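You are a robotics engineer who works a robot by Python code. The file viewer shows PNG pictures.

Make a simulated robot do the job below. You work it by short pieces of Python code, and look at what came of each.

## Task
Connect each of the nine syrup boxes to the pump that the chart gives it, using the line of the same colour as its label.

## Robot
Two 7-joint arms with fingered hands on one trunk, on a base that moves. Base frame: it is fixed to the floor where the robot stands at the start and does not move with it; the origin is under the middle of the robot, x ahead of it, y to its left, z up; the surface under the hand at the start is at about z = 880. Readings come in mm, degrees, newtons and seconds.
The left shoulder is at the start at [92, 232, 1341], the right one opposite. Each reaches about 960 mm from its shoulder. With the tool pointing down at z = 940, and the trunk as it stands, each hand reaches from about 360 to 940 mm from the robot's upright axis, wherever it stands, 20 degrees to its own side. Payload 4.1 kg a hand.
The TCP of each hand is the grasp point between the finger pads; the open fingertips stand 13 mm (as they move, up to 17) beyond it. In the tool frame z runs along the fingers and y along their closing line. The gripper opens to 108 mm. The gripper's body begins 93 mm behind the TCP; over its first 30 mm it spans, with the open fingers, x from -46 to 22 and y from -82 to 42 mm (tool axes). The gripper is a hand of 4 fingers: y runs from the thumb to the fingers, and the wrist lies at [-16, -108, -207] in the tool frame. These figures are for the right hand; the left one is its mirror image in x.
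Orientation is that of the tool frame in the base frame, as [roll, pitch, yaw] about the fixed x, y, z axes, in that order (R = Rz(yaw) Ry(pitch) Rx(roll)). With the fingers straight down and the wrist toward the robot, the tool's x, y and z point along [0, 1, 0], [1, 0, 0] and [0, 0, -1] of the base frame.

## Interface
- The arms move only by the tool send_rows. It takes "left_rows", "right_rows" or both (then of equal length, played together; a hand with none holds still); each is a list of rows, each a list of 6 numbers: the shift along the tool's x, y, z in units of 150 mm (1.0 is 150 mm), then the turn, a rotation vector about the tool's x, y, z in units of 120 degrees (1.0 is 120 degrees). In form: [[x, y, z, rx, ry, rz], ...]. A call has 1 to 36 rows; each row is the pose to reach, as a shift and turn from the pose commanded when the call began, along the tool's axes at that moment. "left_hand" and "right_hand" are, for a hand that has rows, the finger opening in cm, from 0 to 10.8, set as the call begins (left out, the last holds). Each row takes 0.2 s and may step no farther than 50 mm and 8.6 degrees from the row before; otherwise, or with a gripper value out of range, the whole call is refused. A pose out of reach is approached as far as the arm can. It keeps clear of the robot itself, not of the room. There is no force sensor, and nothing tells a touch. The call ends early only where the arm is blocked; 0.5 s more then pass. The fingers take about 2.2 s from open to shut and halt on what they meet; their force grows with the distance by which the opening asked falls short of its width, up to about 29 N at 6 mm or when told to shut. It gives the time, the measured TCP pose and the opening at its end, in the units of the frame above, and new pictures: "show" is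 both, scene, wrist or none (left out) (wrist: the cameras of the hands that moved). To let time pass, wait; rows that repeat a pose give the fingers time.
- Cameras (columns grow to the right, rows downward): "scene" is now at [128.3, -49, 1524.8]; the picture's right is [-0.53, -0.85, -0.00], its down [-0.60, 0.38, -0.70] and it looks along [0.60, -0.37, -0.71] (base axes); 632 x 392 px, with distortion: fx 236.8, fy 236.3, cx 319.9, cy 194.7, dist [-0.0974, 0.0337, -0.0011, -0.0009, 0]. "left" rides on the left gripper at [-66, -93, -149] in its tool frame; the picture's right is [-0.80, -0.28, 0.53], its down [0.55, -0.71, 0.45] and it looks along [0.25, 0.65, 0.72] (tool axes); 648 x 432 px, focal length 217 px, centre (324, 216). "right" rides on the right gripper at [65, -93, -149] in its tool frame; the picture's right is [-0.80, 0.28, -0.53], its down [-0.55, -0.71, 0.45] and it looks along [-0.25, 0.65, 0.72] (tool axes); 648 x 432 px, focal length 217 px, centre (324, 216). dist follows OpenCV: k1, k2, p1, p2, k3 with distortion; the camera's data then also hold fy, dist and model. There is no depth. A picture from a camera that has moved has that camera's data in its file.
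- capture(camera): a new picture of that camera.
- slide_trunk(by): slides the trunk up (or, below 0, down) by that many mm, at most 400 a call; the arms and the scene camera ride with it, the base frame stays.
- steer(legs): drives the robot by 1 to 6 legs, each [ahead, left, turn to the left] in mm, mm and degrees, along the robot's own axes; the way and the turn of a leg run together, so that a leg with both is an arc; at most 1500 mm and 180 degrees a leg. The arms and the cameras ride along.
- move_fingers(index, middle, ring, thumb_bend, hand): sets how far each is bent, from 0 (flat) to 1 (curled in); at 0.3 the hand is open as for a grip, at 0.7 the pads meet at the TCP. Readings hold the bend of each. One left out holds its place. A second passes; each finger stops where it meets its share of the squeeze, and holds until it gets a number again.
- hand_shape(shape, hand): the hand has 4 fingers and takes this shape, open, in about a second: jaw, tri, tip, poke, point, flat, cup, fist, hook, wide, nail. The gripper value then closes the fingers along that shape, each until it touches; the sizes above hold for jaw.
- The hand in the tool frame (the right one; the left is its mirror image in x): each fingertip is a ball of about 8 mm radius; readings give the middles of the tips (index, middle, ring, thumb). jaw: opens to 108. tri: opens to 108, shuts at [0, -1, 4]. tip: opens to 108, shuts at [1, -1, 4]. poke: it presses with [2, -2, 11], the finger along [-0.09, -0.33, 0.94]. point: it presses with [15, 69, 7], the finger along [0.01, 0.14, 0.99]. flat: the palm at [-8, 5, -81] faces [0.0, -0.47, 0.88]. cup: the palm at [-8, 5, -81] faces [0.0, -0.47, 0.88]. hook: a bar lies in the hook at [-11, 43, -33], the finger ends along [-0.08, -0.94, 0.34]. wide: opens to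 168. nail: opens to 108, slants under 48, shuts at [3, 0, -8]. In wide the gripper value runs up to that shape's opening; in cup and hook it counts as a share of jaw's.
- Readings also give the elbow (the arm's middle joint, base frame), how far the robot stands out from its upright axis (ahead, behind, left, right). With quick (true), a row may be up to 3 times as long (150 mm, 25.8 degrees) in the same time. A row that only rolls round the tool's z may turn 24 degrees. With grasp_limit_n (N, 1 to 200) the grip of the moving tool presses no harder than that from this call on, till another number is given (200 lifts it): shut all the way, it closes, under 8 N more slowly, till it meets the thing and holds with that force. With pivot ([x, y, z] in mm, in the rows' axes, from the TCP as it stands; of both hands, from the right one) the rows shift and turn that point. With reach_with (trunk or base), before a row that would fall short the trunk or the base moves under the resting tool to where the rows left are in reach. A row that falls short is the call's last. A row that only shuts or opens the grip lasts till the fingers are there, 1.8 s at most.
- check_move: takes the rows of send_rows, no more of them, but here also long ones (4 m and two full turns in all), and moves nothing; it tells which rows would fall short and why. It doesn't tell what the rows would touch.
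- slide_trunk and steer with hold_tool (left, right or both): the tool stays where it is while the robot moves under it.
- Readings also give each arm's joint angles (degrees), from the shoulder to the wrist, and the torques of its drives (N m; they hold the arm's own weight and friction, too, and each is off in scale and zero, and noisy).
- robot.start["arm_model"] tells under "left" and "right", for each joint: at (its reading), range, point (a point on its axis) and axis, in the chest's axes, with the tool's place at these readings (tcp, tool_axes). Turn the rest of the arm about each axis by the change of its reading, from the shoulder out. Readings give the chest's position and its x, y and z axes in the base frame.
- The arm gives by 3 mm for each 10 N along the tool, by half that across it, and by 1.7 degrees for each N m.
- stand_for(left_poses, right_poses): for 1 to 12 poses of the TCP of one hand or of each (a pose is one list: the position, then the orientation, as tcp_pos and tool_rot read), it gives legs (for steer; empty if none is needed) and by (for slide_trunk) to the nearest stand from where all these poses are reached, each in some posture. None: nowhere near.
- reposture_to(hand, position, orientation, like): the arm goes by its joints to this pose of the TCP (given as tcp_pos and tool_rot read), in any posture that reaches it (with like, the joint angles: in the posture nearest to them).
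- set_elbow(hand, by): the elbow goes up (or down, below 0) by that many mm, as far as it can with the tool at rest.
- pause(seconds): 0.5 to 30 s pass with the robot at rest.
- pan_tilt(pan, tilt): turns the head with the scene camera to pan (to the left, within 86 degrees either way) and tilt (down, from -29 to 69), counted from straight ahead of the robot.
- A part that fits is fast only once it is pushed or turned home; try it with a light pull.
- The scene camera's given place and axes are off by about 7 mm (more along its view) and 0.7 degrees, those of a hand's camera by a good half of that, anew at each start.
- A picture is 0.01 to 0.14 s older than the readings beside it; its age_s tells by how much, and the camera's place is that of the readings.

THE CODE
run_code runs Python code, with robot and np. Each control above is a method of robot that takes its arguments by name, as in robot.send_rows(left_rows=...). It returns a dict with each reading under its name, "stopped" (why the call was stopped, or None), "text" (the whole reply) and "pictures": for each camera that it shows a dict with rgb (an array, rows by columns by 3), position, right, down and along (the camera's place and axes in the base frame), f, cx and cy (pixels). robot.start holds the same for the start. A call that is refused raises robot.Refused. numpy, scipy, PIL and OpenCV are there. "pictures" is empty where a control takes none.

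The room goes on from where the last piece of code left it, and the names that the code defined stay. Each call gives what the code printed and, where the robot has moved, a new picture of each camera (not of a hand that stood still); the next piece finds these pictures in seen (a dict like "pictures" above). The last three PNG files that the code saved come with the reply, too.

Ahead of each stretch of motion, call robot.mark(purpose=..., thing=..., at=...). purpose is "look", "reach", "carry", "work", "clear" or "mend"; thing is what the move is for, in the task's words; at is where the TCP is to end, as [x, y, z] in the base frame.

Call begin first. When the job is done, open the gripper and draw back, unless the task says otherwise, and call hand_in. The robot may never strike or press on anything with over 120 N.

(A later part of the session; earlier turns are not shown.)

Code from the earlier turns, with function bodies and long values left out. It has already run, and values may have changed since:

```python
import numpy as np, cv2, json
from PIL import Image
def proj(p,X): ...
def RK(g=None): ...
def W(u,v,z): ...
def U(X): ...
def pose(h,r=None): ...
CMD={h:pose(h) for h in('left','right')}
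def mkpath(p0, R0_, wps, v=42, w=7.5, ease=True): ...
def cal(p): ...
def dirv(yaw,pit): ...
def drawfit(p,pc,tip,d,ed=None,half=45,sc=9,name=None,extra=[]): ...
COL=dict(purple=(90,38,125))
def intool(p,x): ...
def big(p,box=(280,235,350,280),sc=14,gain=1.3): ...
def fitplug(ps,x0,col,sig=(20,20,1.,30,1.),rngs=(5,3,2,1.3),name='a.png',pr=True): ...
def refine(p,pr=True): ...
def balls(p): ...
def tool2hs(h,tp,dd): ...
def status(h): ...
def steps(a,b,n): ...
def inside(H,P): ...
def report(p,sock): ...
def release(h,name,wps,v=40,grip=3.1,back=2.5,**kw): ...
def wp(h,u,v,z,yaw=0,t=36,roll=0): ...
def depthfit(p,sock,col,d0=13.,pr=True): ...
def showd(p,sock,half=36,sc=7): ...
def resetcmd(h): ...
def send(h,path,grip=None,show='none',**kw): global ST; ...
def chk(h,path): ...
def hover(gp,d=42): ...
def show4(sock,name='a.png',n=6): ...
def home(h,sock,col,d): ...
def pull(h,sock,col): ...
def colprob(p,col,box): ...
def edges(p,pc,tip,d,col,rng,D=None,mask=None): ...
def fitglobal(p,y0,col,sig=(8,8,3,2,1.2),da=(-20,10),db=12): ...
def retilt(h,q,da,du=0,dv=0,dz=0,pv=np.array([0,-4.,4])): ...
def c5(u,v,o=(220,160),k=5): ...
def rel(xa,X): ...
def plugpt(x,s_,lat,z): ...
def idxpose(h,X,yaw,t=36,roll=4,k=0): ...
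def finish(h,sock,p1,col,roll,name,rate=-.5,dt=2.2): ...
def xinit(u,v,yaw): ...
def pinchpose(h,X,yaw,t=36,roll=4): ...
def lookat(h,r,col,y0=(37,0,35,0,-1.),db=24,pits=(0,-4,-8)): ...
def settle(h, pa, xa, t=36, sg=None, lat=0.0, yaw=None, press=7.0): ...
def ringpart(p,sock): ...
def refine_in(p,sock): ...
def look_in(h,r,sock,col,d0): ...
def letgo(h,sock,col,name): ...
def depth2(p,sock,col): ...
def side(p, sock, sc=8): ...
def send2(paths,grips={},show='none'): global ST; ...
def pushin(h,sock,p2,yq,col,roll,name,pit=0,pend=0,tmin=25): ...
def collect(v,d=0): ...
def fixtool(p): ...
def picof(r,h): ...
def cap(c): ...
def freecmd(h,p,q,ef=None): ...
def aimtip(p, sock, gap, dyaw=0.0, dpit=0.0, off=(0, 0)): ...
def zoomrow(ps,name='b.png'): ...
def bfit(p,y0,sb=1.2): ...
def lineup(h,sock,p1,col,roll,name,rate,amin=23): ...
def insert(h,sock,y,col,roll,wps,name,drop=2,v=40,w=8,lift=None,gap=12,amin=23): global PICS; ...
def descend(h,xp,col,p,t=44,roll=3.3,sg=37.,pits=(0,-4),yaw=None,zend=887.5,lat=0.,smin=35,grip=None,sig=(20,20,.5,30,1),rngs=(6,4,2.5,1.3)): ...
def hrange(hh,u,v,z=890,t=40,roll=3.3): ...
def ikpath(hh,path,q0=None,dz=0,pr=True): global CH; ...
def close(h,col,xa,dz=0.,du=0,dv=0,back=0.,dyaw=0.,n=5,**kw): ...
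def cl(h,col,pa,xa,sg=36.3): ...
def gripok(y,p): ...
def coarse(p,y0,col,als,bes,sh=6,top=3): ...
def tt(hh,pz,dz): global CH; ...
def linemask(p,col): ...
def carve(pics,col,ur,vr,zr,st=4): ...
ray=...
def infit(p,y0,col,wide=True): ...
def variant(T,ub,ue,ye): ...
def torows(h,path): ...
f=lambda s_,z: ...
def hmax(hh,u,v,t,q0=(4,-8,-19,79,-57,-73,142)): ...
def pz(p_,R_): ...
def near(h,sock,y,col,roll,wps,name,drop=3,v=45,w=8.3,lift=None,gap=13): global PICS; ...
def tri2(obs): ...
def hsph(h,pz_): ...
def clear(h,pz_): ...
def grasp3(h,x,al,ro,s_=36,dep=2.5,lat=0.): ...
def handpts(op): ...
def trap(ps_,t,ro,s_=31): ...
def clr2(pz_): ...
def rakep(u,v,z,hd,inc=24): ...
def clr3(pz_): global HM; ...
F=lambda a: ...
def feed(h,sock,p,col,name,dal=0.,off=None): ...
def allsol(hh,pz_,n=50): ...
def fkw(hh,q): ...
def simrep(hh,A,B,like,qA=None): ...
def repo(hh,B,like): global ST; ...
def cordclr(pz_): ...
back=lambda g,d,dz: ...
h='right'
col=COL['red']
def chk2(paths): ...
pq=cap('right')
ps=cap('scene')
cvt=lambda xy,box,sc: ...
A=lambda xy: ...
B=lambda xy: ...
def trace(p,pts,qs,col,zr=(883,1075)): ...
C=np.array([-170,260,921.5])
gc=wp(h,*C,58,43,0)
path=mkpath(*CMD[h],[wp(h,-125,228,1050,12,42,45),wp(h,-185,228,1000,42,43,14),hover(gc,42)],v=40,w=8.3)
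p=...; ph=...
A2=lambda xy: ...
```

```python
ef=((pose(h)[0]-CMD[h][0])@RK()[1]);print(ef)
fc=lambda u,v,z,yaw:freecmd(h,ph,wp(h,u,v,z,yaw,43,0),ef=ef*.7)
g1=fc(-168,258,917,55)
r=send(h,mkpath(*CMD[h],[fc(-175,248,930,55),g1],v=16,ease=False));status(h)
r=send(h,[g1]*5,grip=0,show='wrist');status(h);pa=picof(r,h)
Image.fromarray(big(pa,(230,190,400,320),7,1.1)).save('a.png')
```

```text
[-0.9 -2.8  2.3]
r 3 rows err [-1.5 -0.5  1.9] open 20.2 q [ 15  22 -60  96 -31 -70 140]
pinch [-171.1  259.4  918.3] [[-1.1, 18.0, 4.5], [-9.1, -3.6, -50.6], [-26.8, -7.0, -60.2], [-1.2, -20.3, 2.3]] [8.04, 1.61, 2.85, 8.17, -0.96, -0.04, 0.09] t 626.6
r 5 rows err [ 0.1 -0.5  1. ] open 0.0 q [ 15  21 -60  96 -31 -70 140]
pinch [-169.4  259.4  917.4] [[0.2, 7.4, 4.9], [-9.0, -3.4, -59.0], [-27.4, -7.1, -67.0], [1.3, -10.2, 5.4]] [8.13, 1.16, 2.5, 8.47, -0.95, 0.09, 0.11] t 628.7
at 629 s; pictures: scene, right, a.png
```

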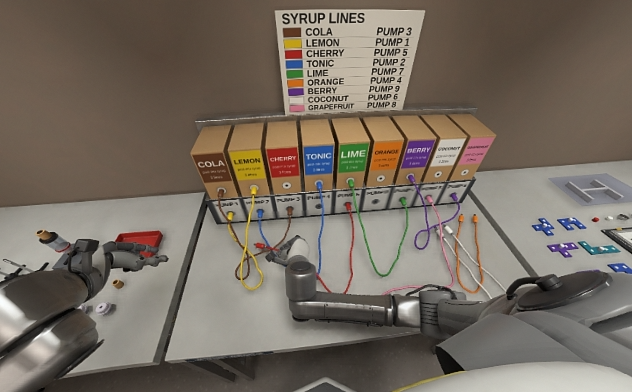

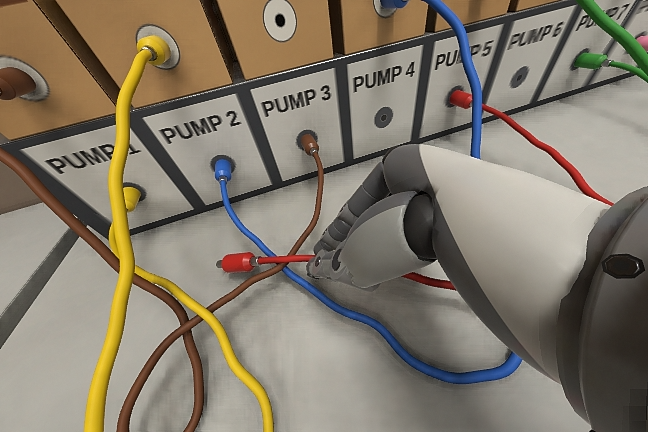

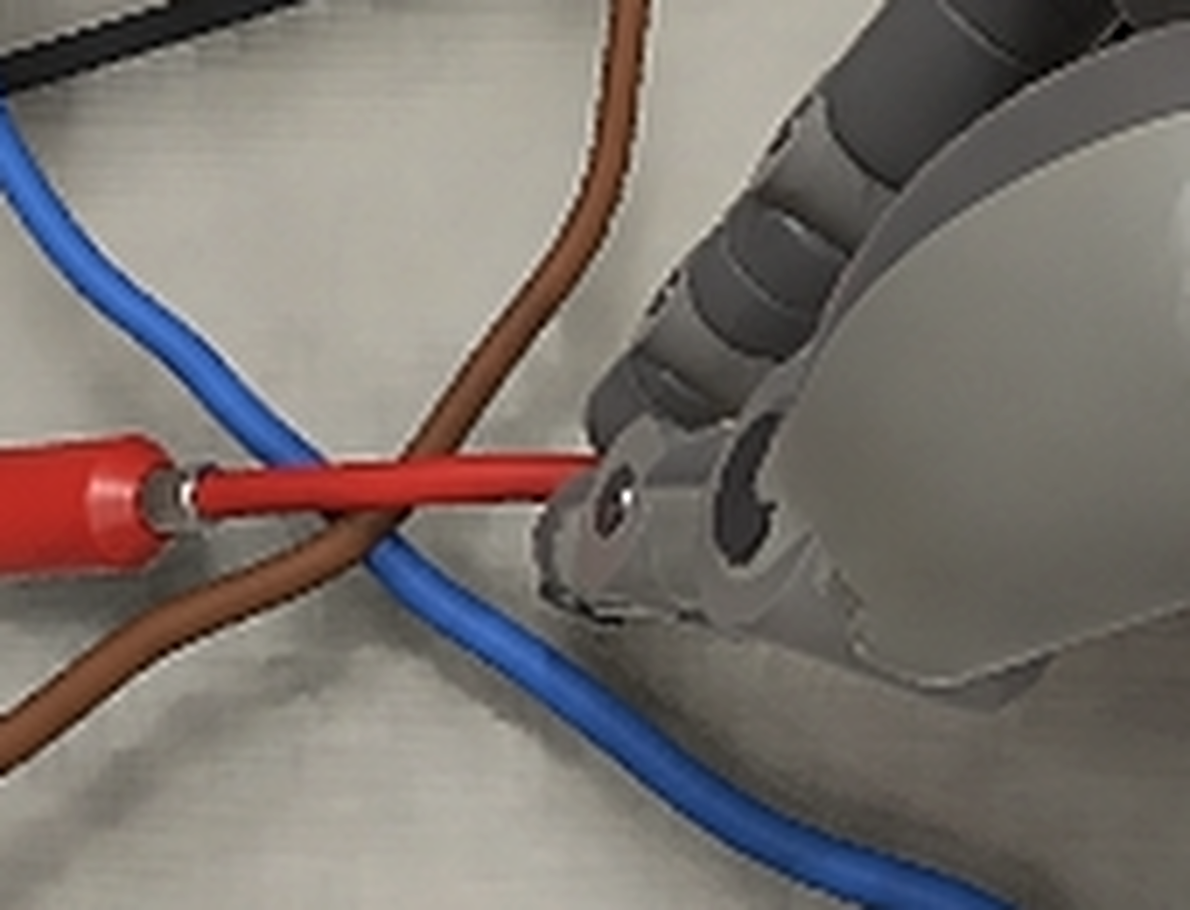

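```python
robot.mark(purpose='mend',thing='red line, dropped end',at=list(map(float,fc(-136,224,930,45)[0])))
r=send(h,mkpath(*CMD[h],[fc(-164,254,960,55),fc(-152,241,985,50),fc(-137,224,975,44)],v=25),show='both');status(h);pa=picof(r,h);refine(pa);p=cap('left');refine(p)
Image.fromarray(big(pa,(180,170,420,350),5,1.1)).save('a.png');Image.fromarray(big(p,(330,230,600,432),5,1.1)).save('b.png')
```

```text
r 6 rows err [-1.7  0.2 -0.3] open 0.0 q [ 16  20 -54 102 -28 -83 137]
pinch [-140.3  226.2  974.1] [[0.2, 7.4, 4.9], [-8.9, -2.3, -63.1], [-27.9, -4.4, -71.3], [1.3, -10.2, 5.4]] [9.39, 0.95, 3.0, 7.63, -1.09, 0.12, 0.13] t 630.4
sockets P4 P6 B3 B6 v [-0.47, -0.76, 0.23, 0.04, -0.12, -0.09]
sockets P4 B3 v [0.32, 0.17, -0.33, -0.02, 0.09, 0.01]
at 631 s; pictures: scene, right, a.png, b.png
```

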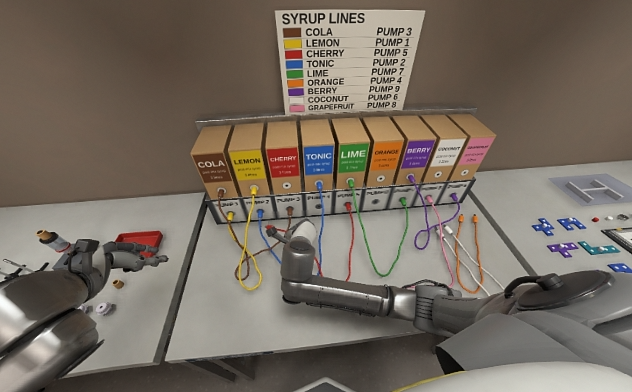

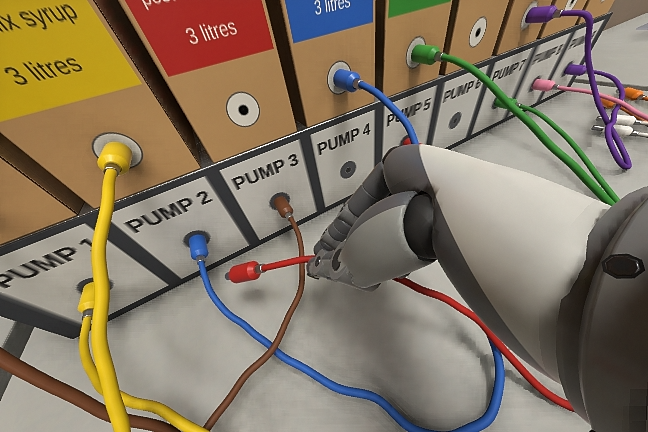

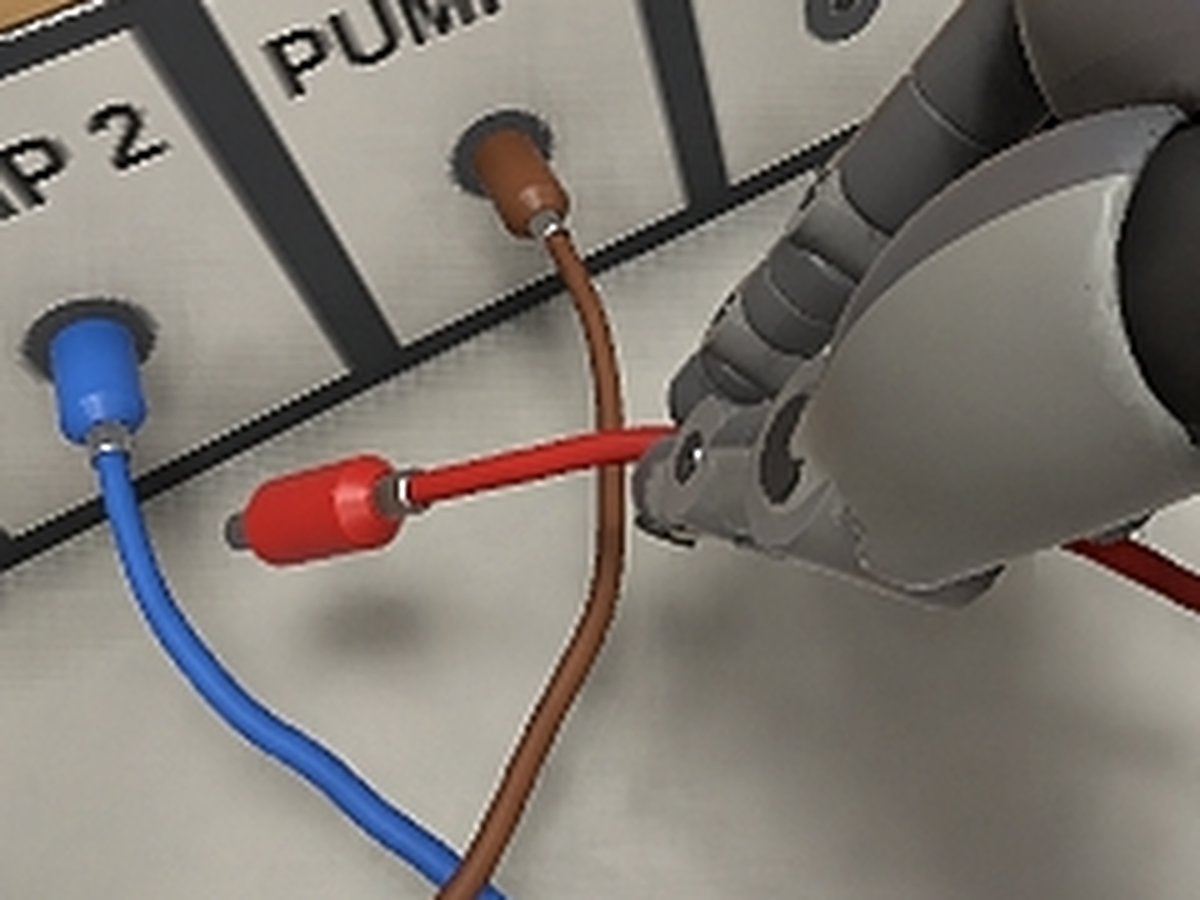

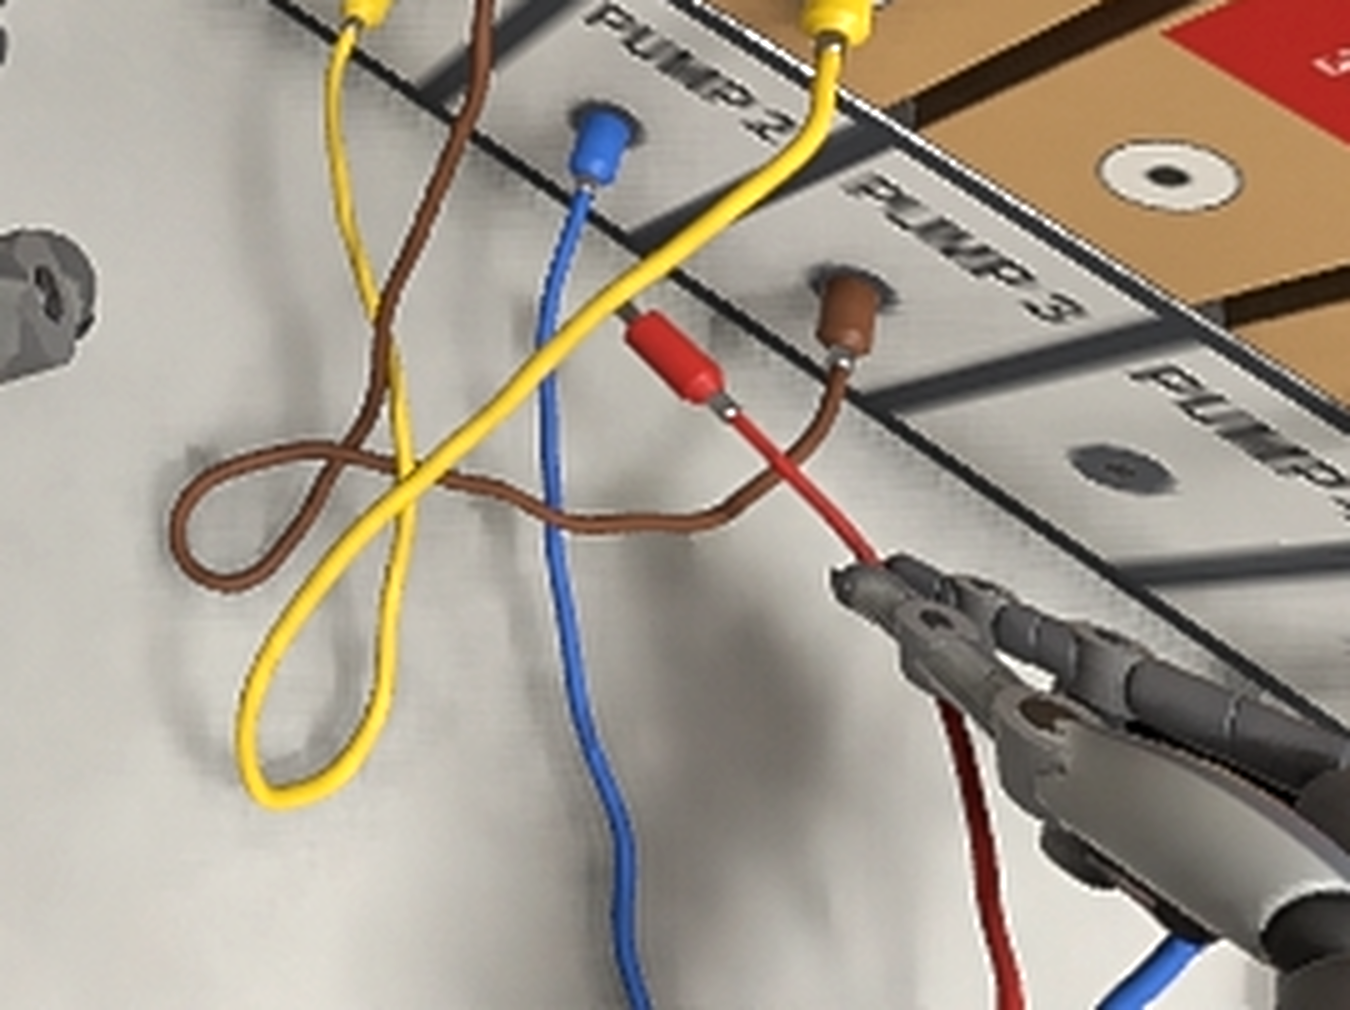

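```python
A3=lambda xy:cvt(xy,(180,170),5);B3=lambda xy:cvt(xy,(330,230),5)
def plug2(obs_tip,obs_rear):
    a=U(tri2(obs_tip));b=U(tri2(obs_rear));d=a-b;return np.r_[a,np.degrees(np.arctan2(d[1],d[0])),np.degrees(np.arcsin(d[2]/np.linalg.norm(d)))]
x0=plug2([(pa,A3((228,535))),(p,B3((610,302)))],[(pa,A3((410,488))),(p,B3((735,412)))])
xr=fitplug([pa,p],x0,col,sig=(10,10,10,20,20),rngs=(3,2,1.3,1.3),name=None);print(U(W(*xr[:3])-dirv(*xr[3:])*36))
BR=trace(pa,[A3(a) for a in[(580,280),(603,350),(610,500),(603,600),(560,690),(520,780)]],[p],COL['brown'],(895,945))
```

```text
plug [-75.3 313.5 938.1  52.8 -23.8] med 0.08 n 149
[-95.2 287.2 952.6]
[([-53, 224, 938], 0.7)]
[([-75, 228, 936], 0.7)]
[([-108, 243, 930], 0.7)]
[([-126, 253, 927], 0.7)]
[([-138, 268, 927], 0.7)]
[([-147, 281, 923], 0.7)]
at 631 s; pictures: none, as the robot has not moved
```

```python
g2=fc(-127,214,920,44)
r=send(h,mkpath(*CMD[h],[fc(-129,216,950,44),g2],v=20));
r=send(h,[g2]*4,grip=2.9,show='wrist');status(h);pa=picof(r,h);refine(pa);p=cap('left');refine(p)
Image.fromarray(big(pa,(180,170,420,350),5,1.1)).save('a.png');Image.fromarray(big(p,(330,230,600,432),5,1.1)).save('b.png')
```

```text
r 5 rows err [ 0.2 -0.5 -0.2] open 0.0 q [ 16  21 -55  93 -30 -75 143]
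r 4 rows err [ 0.6 -0.6 -0.1] open 31.0 q [ 16  21 -55  93 -30 -75 143]
pinch [-128.   215.3  919.3] [[-0.3, 22.6, 3.7], [-10.3, -3.5, -50.7], [-27.4, -8.0, -60.2], [-1.1, -23.4, 2.8]] [8.2, 1.5, 2.41, 7.94, -1.06, -0.02, 0.09] t 633.8
sockets P4 P6 B3 v [0.21, -0.67, 0.42, 0.01, -0.07, 0.01]
sockets P4 B3 v [0.33, 0.17, -0.35, -0.02, 0.09, 0.02]
at 634 s; pictures: scene, right, a.png, b.png
```

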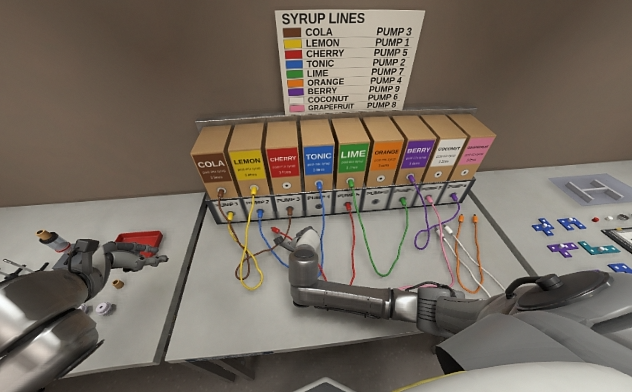

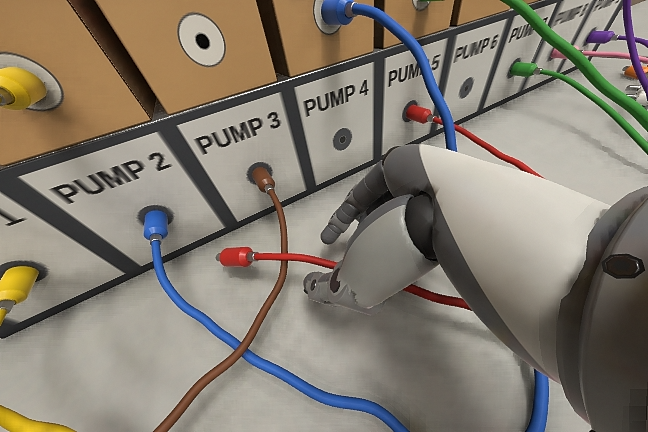

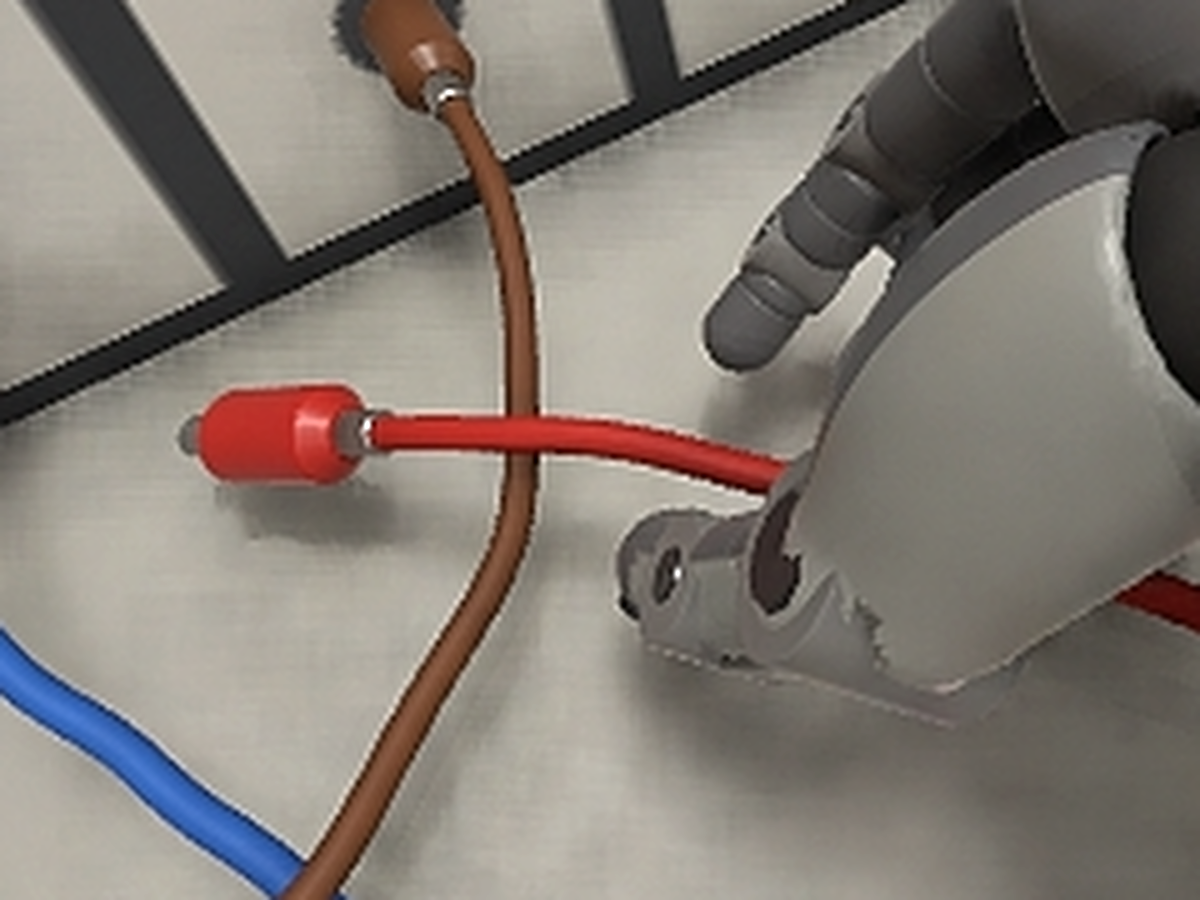

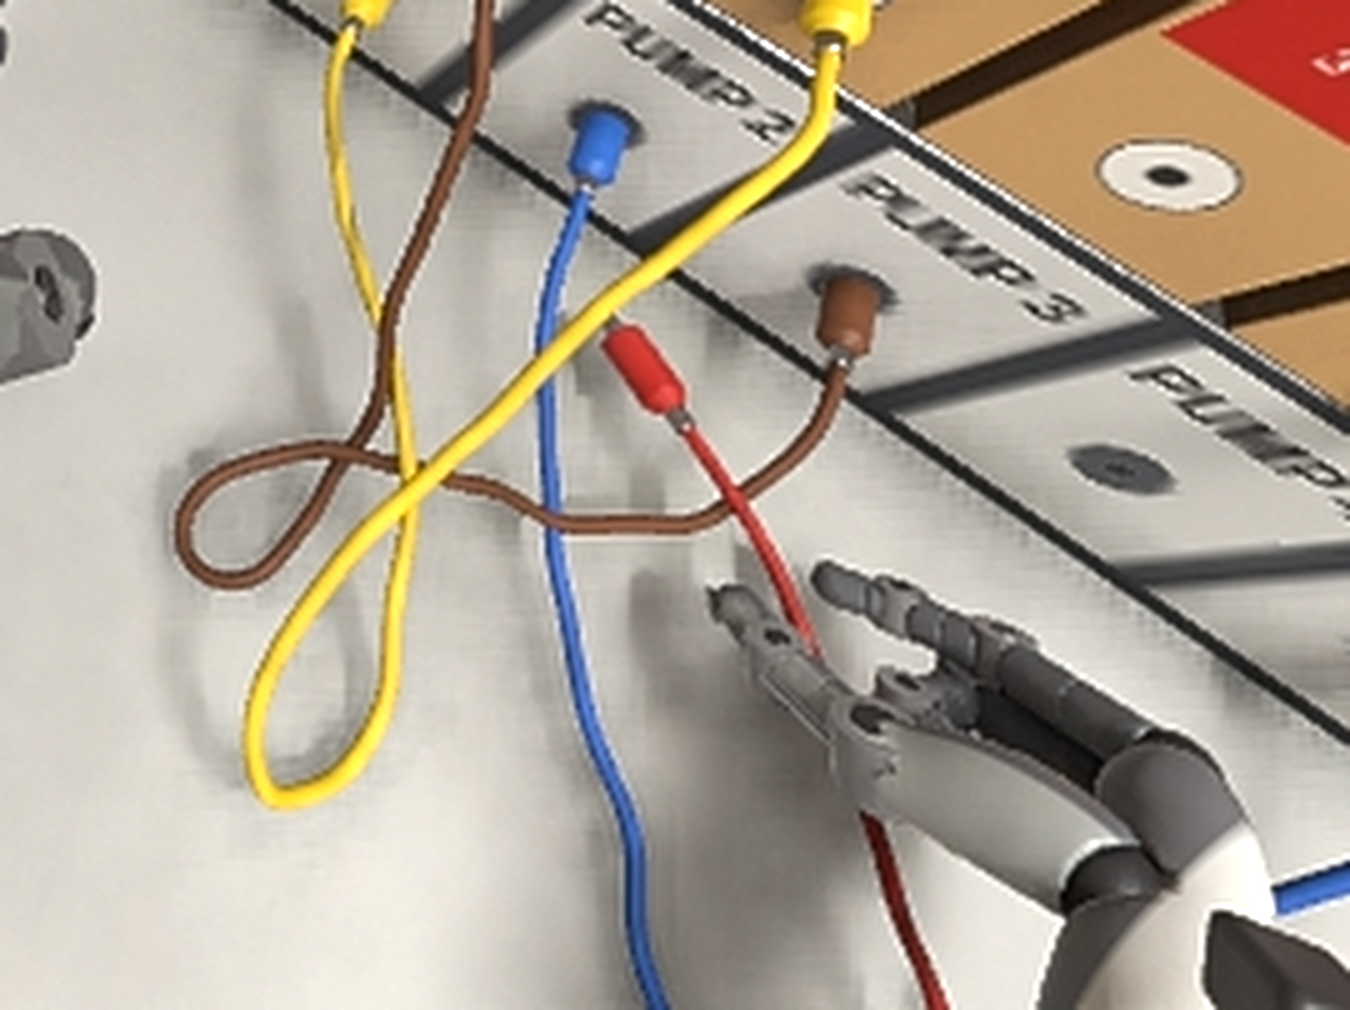

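```python
x0=plug2([(pa,A3((183,437))),(p,B3((595,305)))],[(pa,A3((378,432))),(p,B3((688,430)))])
xr=fitplug([pa,p],x0,col,sig=(10,10,10,20,20),rngs=(3,2,1.3,1.3),name='a.png');print(U(W(*xr[:3])-dirv(*xr[3:])*36))
BR=trace(pa,[A3(a) for a in[(470,130),(505,210),(520,300),(520,380),(512,540),(465,640),(400,770),(340,860)]],[p],COL['brown'],(895,945))
BLU=np.array([(-51,335,940),(-76,333,934),(-99,326,926),(-126,309,914),(-163,288,904),(-199,265,897),(-229,236,893),(-275,190,890),(-255,135,910),(-220,125,955),(-170,120,1000),(-110,114,1040),(-50,112,1060)],float)
YB2=np.array([(-45,336,1061),(-68,335,1057),(-116,346,1035),(-158,358,1003),(-189,365,978),(-229,375,961)],float)
dens=lambda P,n=8:np.vstack([np.linspace(P[i],P[i+1],n) for i in range(len(P)-1)])
OBS={'brown':dens(np.vstack([[(-10,224,941)],BR])),'blue':dens(BLU),'yel':dens(YB2)}
def clr(hh,q,OBS):
    S=hsph(hh,q);o={k:min((round(np.linalg.norm(P-c,axis=1).min()-r_-3),j) for j,(c,r_) in enumerate(S)) for k,P in OBS.items()};c=clear(hh,q);o['table']=c['table'];o['rack']=c['rack'];return o
for al in(40,44,48):
  for ro in(0,10):
    g3=grasp3(h,xr,al,ro,35,2.5);print(al,ro,clr(h,g3,OBS),tt(h,g3,0))
```

```text
plug [-55.6 298.8 904.7  44.3 -17.2] med 0.07 n 147
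[-80.2 274.7 915.4]
[([-45, 224, 937], 0.9)]
[([-69, 226, 934], 0.6)]
[([-86, 231, 928], 0.6)]
[([-100, 238, 924], 0.7)]
[([-123, 251, 916], 0.7)]
[([-132, 264, 912], 0.7)]
[([-145, 279, 910], 0.8)]
[([-153, 289, 914], 0.7)]
40 0 {'brown': (9, 12), 'blue': (11, 1), 'yel': (22, 18), 'table': (24, 5), 'rack': (50, 7)} [ 23  -4 -30  72 -32 -79 109] e0 m19
40 10 {'brown': (4, 7), 'blue': (14, 1), 'yel': (26, 18), 'table': (20, 5), 'rack': (48, 7)} [ 25  -4 -27  74 -22 -81 108] e0 m19
44 0 {'brown': (7, 12), 'blue': (11, 1), 'yel': (27, 18), 'table': (24, 5), 'rack': (52, 6)} [ 21  -4 -30  73 -34 -75 111] e0 m19
44 10 {'brown': (2, 7), 'blue': (14, 1), 'yel': (32, 18), 'table': (20, 5), 'rack': (50, 7)} [ 22  -3 -27  76 -24 -78 111] e0 m20
48 0 {'brown': (5, 12), 'blue': (12, 1), 'yel': (34, 18), 'table': (24, 5), 'rack': (53, 6)} [ 19  -3 -30  74 -36 -71 114] e0 m20
48 10 {'brown': (1, 7), 'blue': (14, 1), 'yel': (39, 18), 'table': (20, 5), 'rack': (52, 7)} [ 20  -3 -27  77 -26 -74 113] e0 m20
at 634 s; pictures: a.png
```

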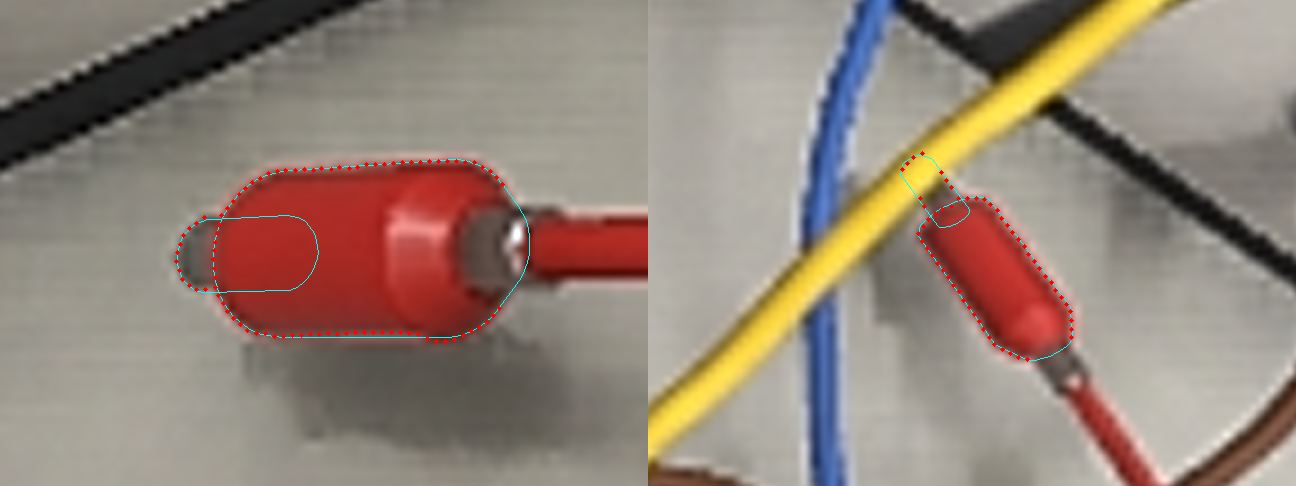

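```python
ef=np.array([.3,-.6,0]);g3=freecmd(h,pa,grasp3(h,xr,42,0,35,2.7),ef=ef)
path=mkpath(*CMD[h],[wp(h,-121,223,943,44,39,0),wp(h,-99,253,949,44,31,0),hover(g3,14),g3],v=20,w=6)
for q in path: print(U(q[0]).round(),clr(h,q,OBS))
if chk(h,path):
    robot.mark(purpose='reach',thing='red line, free plug',at=list(map(float,g3[0])))
    r=send(h,path,show='wrist');status(h);pa=picof(r,h);refine(pa);p=cap('left');refine(p)
    xa=fitplug([pa,p],xr,col,sig=(10,10,10,20,20),rngs=(4,3,2,1.3),name=None);print(tool2hs(h,*intool(pa,xa)))
    Image.fromarray(np.hstack([drawfit(q,cal(q),W(*xa[:3]),dirv(*xa[3:]),half=44,sc=7,extra=balls(pa)) for q in(pa,p)])).save('a.png')
```

```text
[-128.  214.  929.] {'brown': (18, 0), 'blue': (16, 15), 'yel': (122, 3), 'table': (37, 5), 'rack': (102, 6)}
[-124.  218.  943.] {'brown': (21, 0), 'blue': (18, 14), 'yel': (114, 3), 'table': (51, 5), 'rack': (97, 6)}
[-114.  230.  950.] {'brown': (15, 5), 'blue': (28, 14), 'yel': (97, 3), 'table': (58, 5), 'rack': (86, 6)}
[-103.  245.  952.] {'brown': (9, 5), 'blue': (44, 14), 'yel': (78, 3), 'table': (60, 5), 'rack': (75, 6)}
[-94. 259. 948.] {'brown': (10, 5), 'blue': (37, 0), 'yel': (61, 3), 'table': (55, 5), 'rack': (65, 6)}
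[-88. 269. 933.] {'brown': (12, 6), 'blue': (22, 1), 'yel': (44, 18), 'table': (41, 5), 'rack': (59, 6)}
[-85. 273. 923.] {'brown': (13, 6), 'blue': (13, 1), 'yel': (31, 18), 'table': (30, 5), 'rack': (55, 7)}
[-83. 275. 917.] {'brown': (10, 12), 'blue': (10, 1), 'yel': (26, 18), 'table': (25, 5), 'rack': (53, 7)}
8 every row is in reach
r 8 rows err [ 3.2 -1.5  1.2] open 31.0 q [ 31  11 -54  78 -13 -86 128]
pinch [-79.5 275.2 914.7] [[-0.3, 22.6, 3.7], [-10.3, -3.5, -50.7], [-27.4, -8.0, -60.2], [-1.1, -23.4, 2.8]] [12.31, 0.7, 3.34, 7.44, -0.99, -0.01, 0.03] t 636.0
sockets P6 B6 v [0.23, -0.28, -0.15, 0.04, 0.05, -0.02]
sockets P4 B3 v [0.33, 0.18, -0.35, -0.02, 0.09, 0.02]
plug [-53.9 298.3 899.6  45.1 -16.3] med 0.16 n 159
[41.1 -0.9 37.4 -0.1 -4.6]
at 636 s; pictures: scene, right, a.png
```

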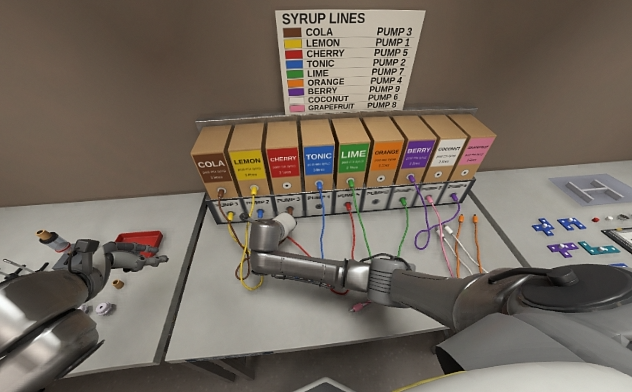

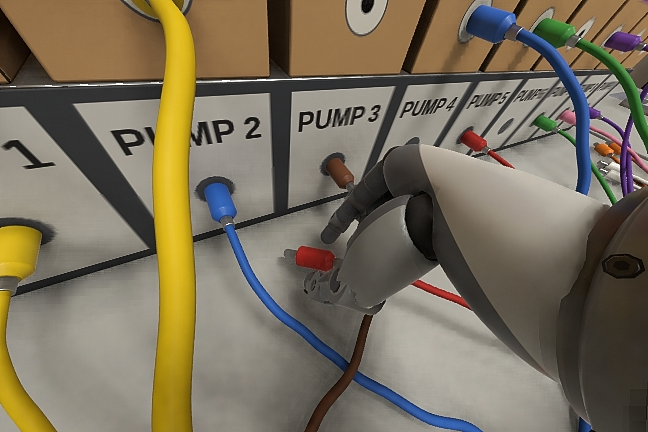

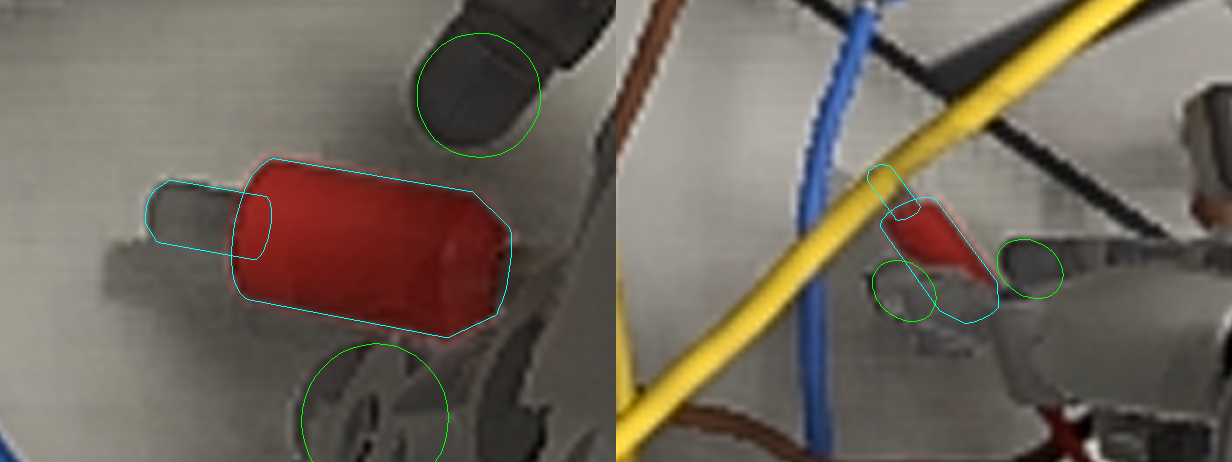

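```python
x1=fitplug([pa],xa,col,sig=(10,10,10,20,20),rngs=(2,1.3,1.3),name=None);print('right only',tool2hs(h,*intool(pa,x1)))
x2=fitplug([p],xr,col,sig=(3,3,3,2,2),rngs=(3,2,1.3),name=None);print('left only',x2-xr)
Image.fromarray(np.hstack([drawfit(q,cal(q),W(*xr[:3]),dirv(*xr[3:]),half=44,sc=7,extra=balls(pa)) for q in(pa,p)])).save('a.png')
Image.fromarray(big(p,(420,270,520,370),10,1.2)).save('b.png')
print(tool2hs(h,*intool(pa,xr)))
```

```text
plug [-53.3 298.1 898.7  45.1 -15.8] med 0.07 n 117
right only [40.6 -0.9 37.8  0.5 -5.8]
plug [-56.9 299.1 903.   45.  -16.9] med 0.15 n 40
left only [-1.3  0.4 -1.8  0.6  0.3]
[42.  -0.2 35.1 -2.   0.6]
at 636 s; pictures: a.png, b.png
```

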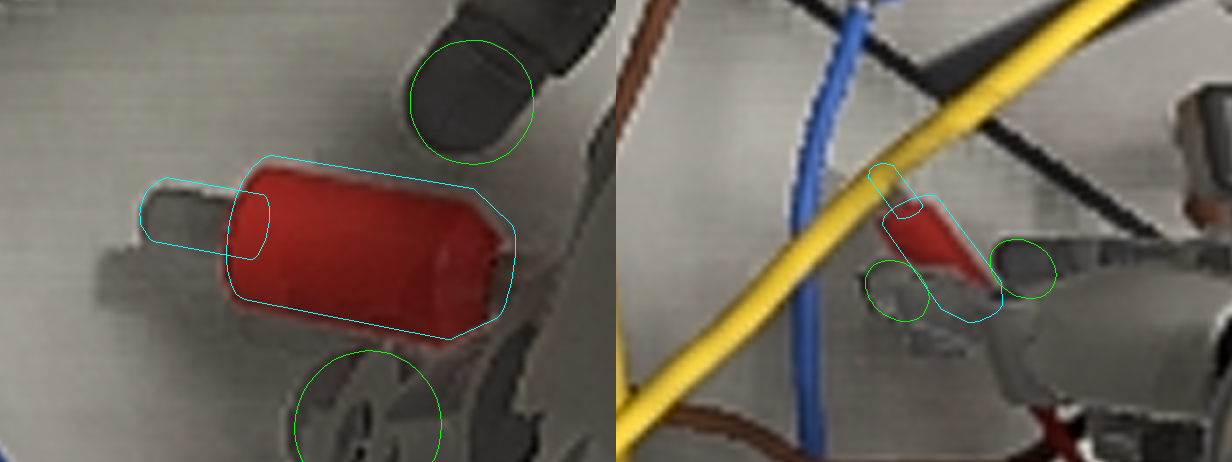

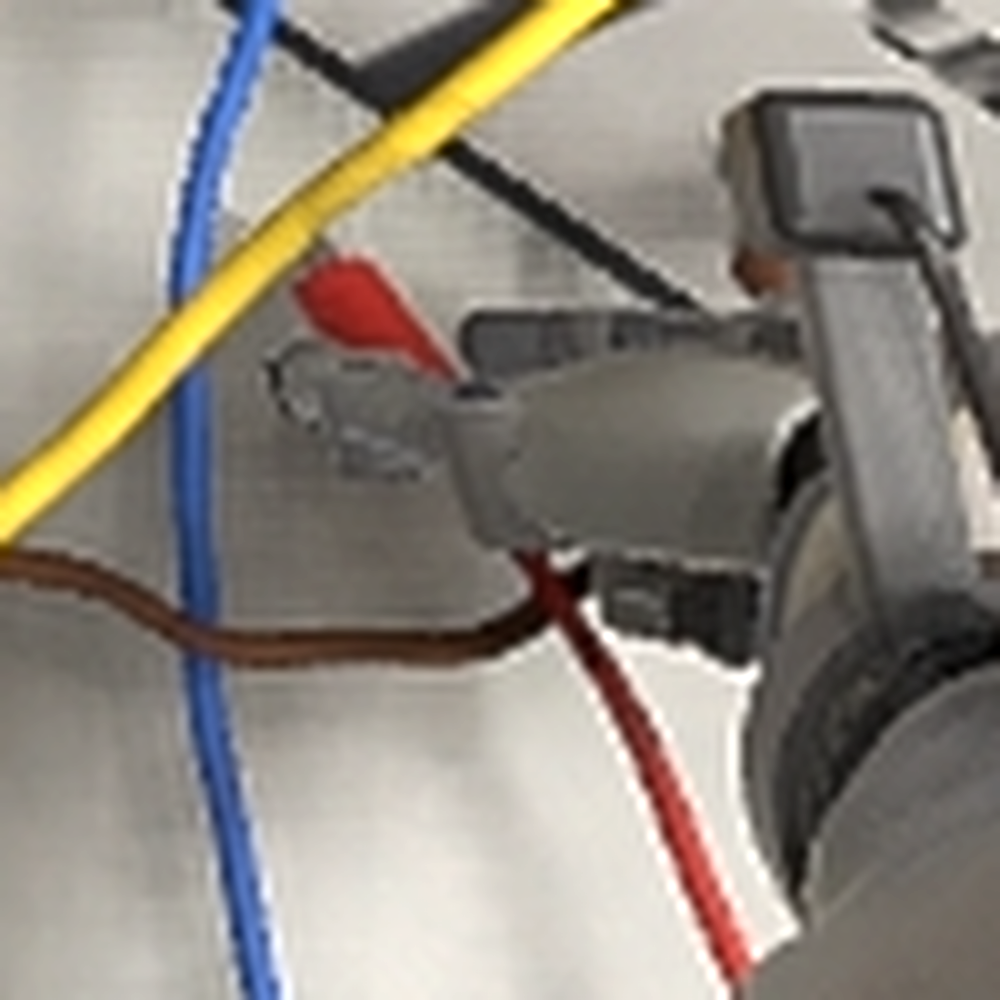

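```python
ef=np.array([3.,-1.4,1.]);g3=freecmd(h,pa,grasp3(h,xa,40,-6,35,3.),ef=ef);print(clr(h,g3,OBS))
r=send(h,steps(CMD[h],g3,2),show='wrist');status(h);pa=picof(r,h);refine(pa);p=cap('left');refine(p)
xa=fitplug([pa,p],xa,col,sig=(10,10,10,20,20),rngs=(4,3,2,1.3),name=None);print(tool2hs(h,*intool(pa,xa)))
x1=fitplug([pa],xa,col,sig=(10,10,10,20,20),rngs=(2,1.3,1.3),name=None);print('right only',tool2hs(h,*intool(pa,x1)))
Image.fromarray(np.hstack([drawfit(q,cal(q),W(*xa[:3]),dirv(*xa[3:]),half=44,sc=7,extra=balls(pa)) for q in(pa,p)])).save('a.png')
```

```text
{'brown': (6, 12), 'blue': (6, 2), 'yel': (18, 18), 'table': (15, 0), 'rack': (53, 6)}
r 2 rows err [ 3.8 -0.6  0.7] open 31.0 q [ 32  10 -57  74 -16 -85 128]
pinch [-78.5 275.9 906.3] [[-0.3, 22.6, 3.7], [-9.2, -4.5, -51.2], [-27.4, -8.0, -60.2], [-1.1, -23.4, 2.8]] [13.18, 0.46, 2.93, 7.07, -0.89, 0.0, 0.1] t 637.1
sockets P6 B3 v [-0.14, -0.44, -0.21, 0.07, 0.04, -0.06]
sockets P4 B3 v [0.33, 0.16, -0.35, -0.02, 0.09, 0.01]
plug [-51.6 297.7 892.8  44.6 -17.3] med 0.07 n 163
[40.8  0.2 37.6  1.  -3.4]
plug [-51.3 297.5 892.3  44.5 -17.4] med 0.07 n 123
right only [40.9  0.3 37.8  1.2 -3.8]
at 637 s; pictures: scene, right, a.png
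```

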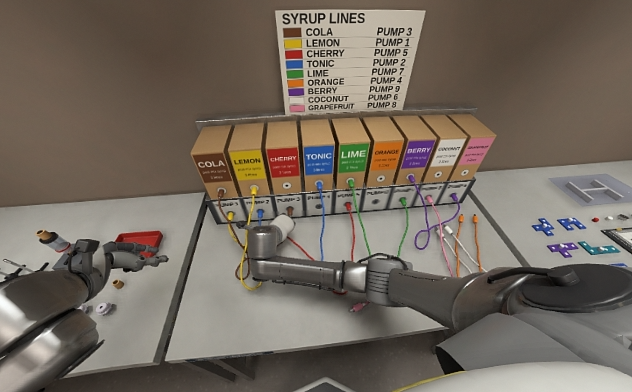

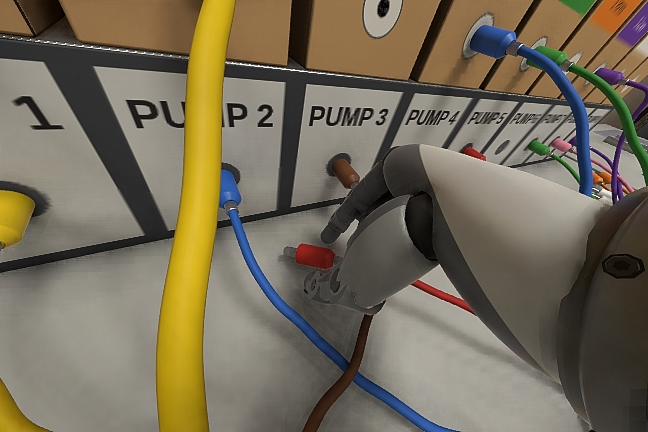

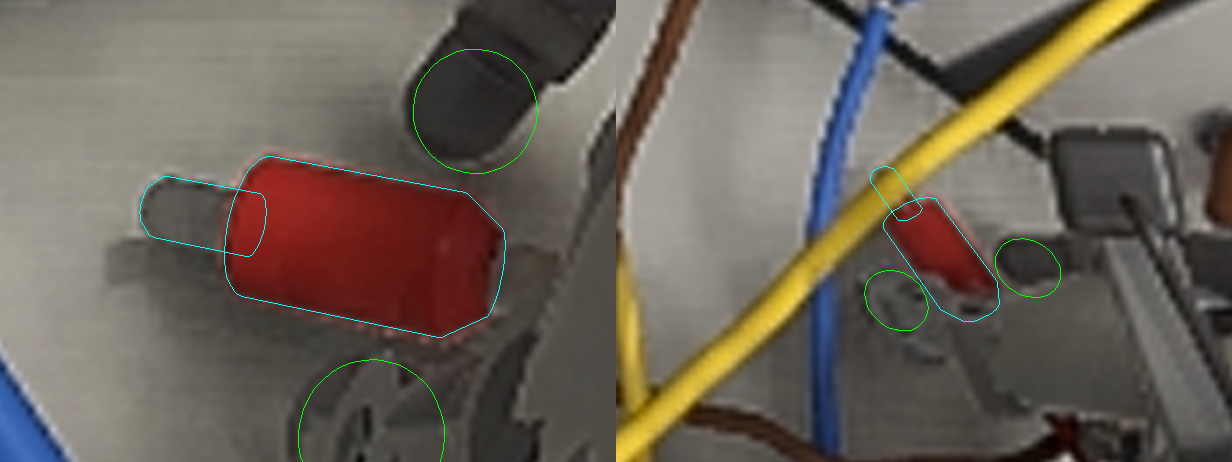

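```python
ef=np.array([3.6,-.8,.8]);xq=xa.copy();xq[2]+=6.;xq[:2]-=1.6*np.array([np.cos(np.radians(44.6)),np.sin(np.radians(44.6))])
g3=freecmd(h,pa,grasp3(h,xq,36,-12,35,3.),ef=ef);print(clr(h,g3,OBS),U(g3[0])-U(CMD[h][0]))
r=send(h,steps(CMD[h],g3,2),show='wrist');status(h);pa=picof(r,h);refine(pa);p=cap('left');refine(p)
xa=fitplug([pa,p],xa,col,sig=(10,10,10,20,20),rngs=(5,4,3,2,1.3),name=None);print(tool2hs(h,*intool(pa,xa)))
x1=fitplug([pa],xa,col,sig=(10,10,10,20,20),rngs=(2,1.3,1.3),name=None);print('right only',tool2hs(h,*intool(pa,x1)))
Image.fromarray(np.hstack([drawfit(q,cal(q),W(*xa[:3]),dirv(*xa[3:]),half=44,sc=7,extra=balls(pa)) for q in(pa,p)])).save('a.png')
```

```text
{'brown': (10, 12), 'blue': (4, 2), 'yel': (11, 18), 'table': (13, 0), 'rack': (52, 6)} [ 0.9 -1.5 -0.6]
r 2 rows err [ 2.7 -1.4  0.7] open 31.0 q [ 34   9 -59  70 -18 -89 125]
pinch [-78.7 273.1 905.4] [[-0.3, 22.6, 3.7], [-9.3, -3.9, -50.6], [-27.4, -8.0, -60.2], [-1.1, -23.4, 2.8]] [12.91, -0.44, 2.58, 6.5, -1.04, -0.21, 0.18] t 638.1
sockets B3 B6 v [0.65, 0.43, 0.4, -0.04, -0.01, 0.02]
sockets P4 B3 v [0.24, 0.12, -0.25, -0.03, 0.08, -0.0]
plug [-54.  296.3 899.8  44.4 -17.2] med 0.17 n 156
[36.1 -0.1 33.6 -0.2  3.5]
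plug [-54.  296.4 899.8  44.4 -17.2] med 0.07 n 123
right only [36.1 -0.1 33.6 -0.3  3.5]
at 638 s; pictures: scene, right, a.png
```

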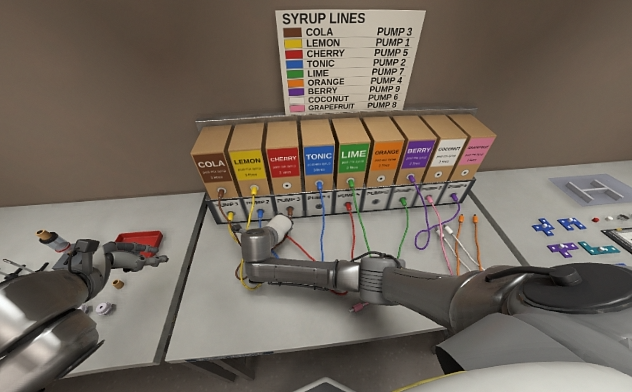

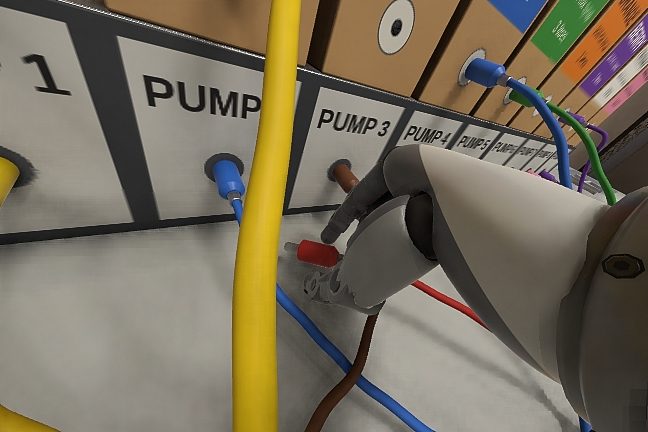

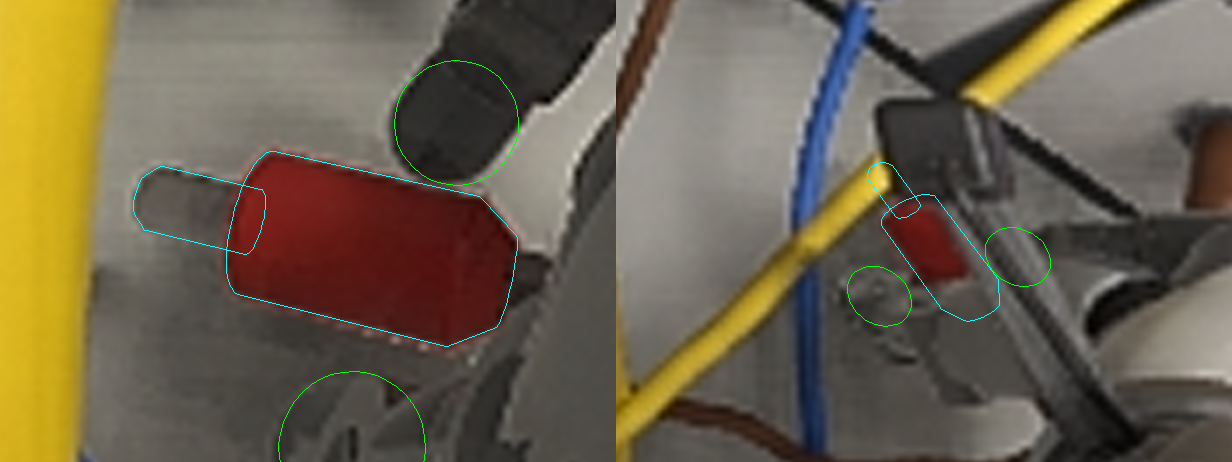

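```python
Rb,y=close(h,col,xa,dz=1.2,back=1.2)
y=infit(Rb,y,col);print(y,Rb['score'],Rb['tips'][[0,3]])
```

```text
r 5 rows err [ 1.5 -1.2 -0. ] open 14.1 q [ 33   9 -59  71 -18 -89 125]
pinch [-80.8 272.5 905.9] [[2.9, 5.3, 1.4], [-8.9, -3.4, -54.8], [-26.9, -7.2, -62.3], [2.3, -5.1, -0.7]] [13.12, -0.74, 3.0, 6.96, -1.05, -0.28, 0.09] t 639.6
in hand [33.6 12.2 38.3  3.8  4.2] [(30, 33.6)] hrel 1.3
[25.9  8.4 35.2  9.9  9.4] 18.260889598722123 [[ 2.9  5.3  1.4]
 [ 2.3 -5.1 -0.7]]
at 640 s; pictures: scene, right, b.png
```

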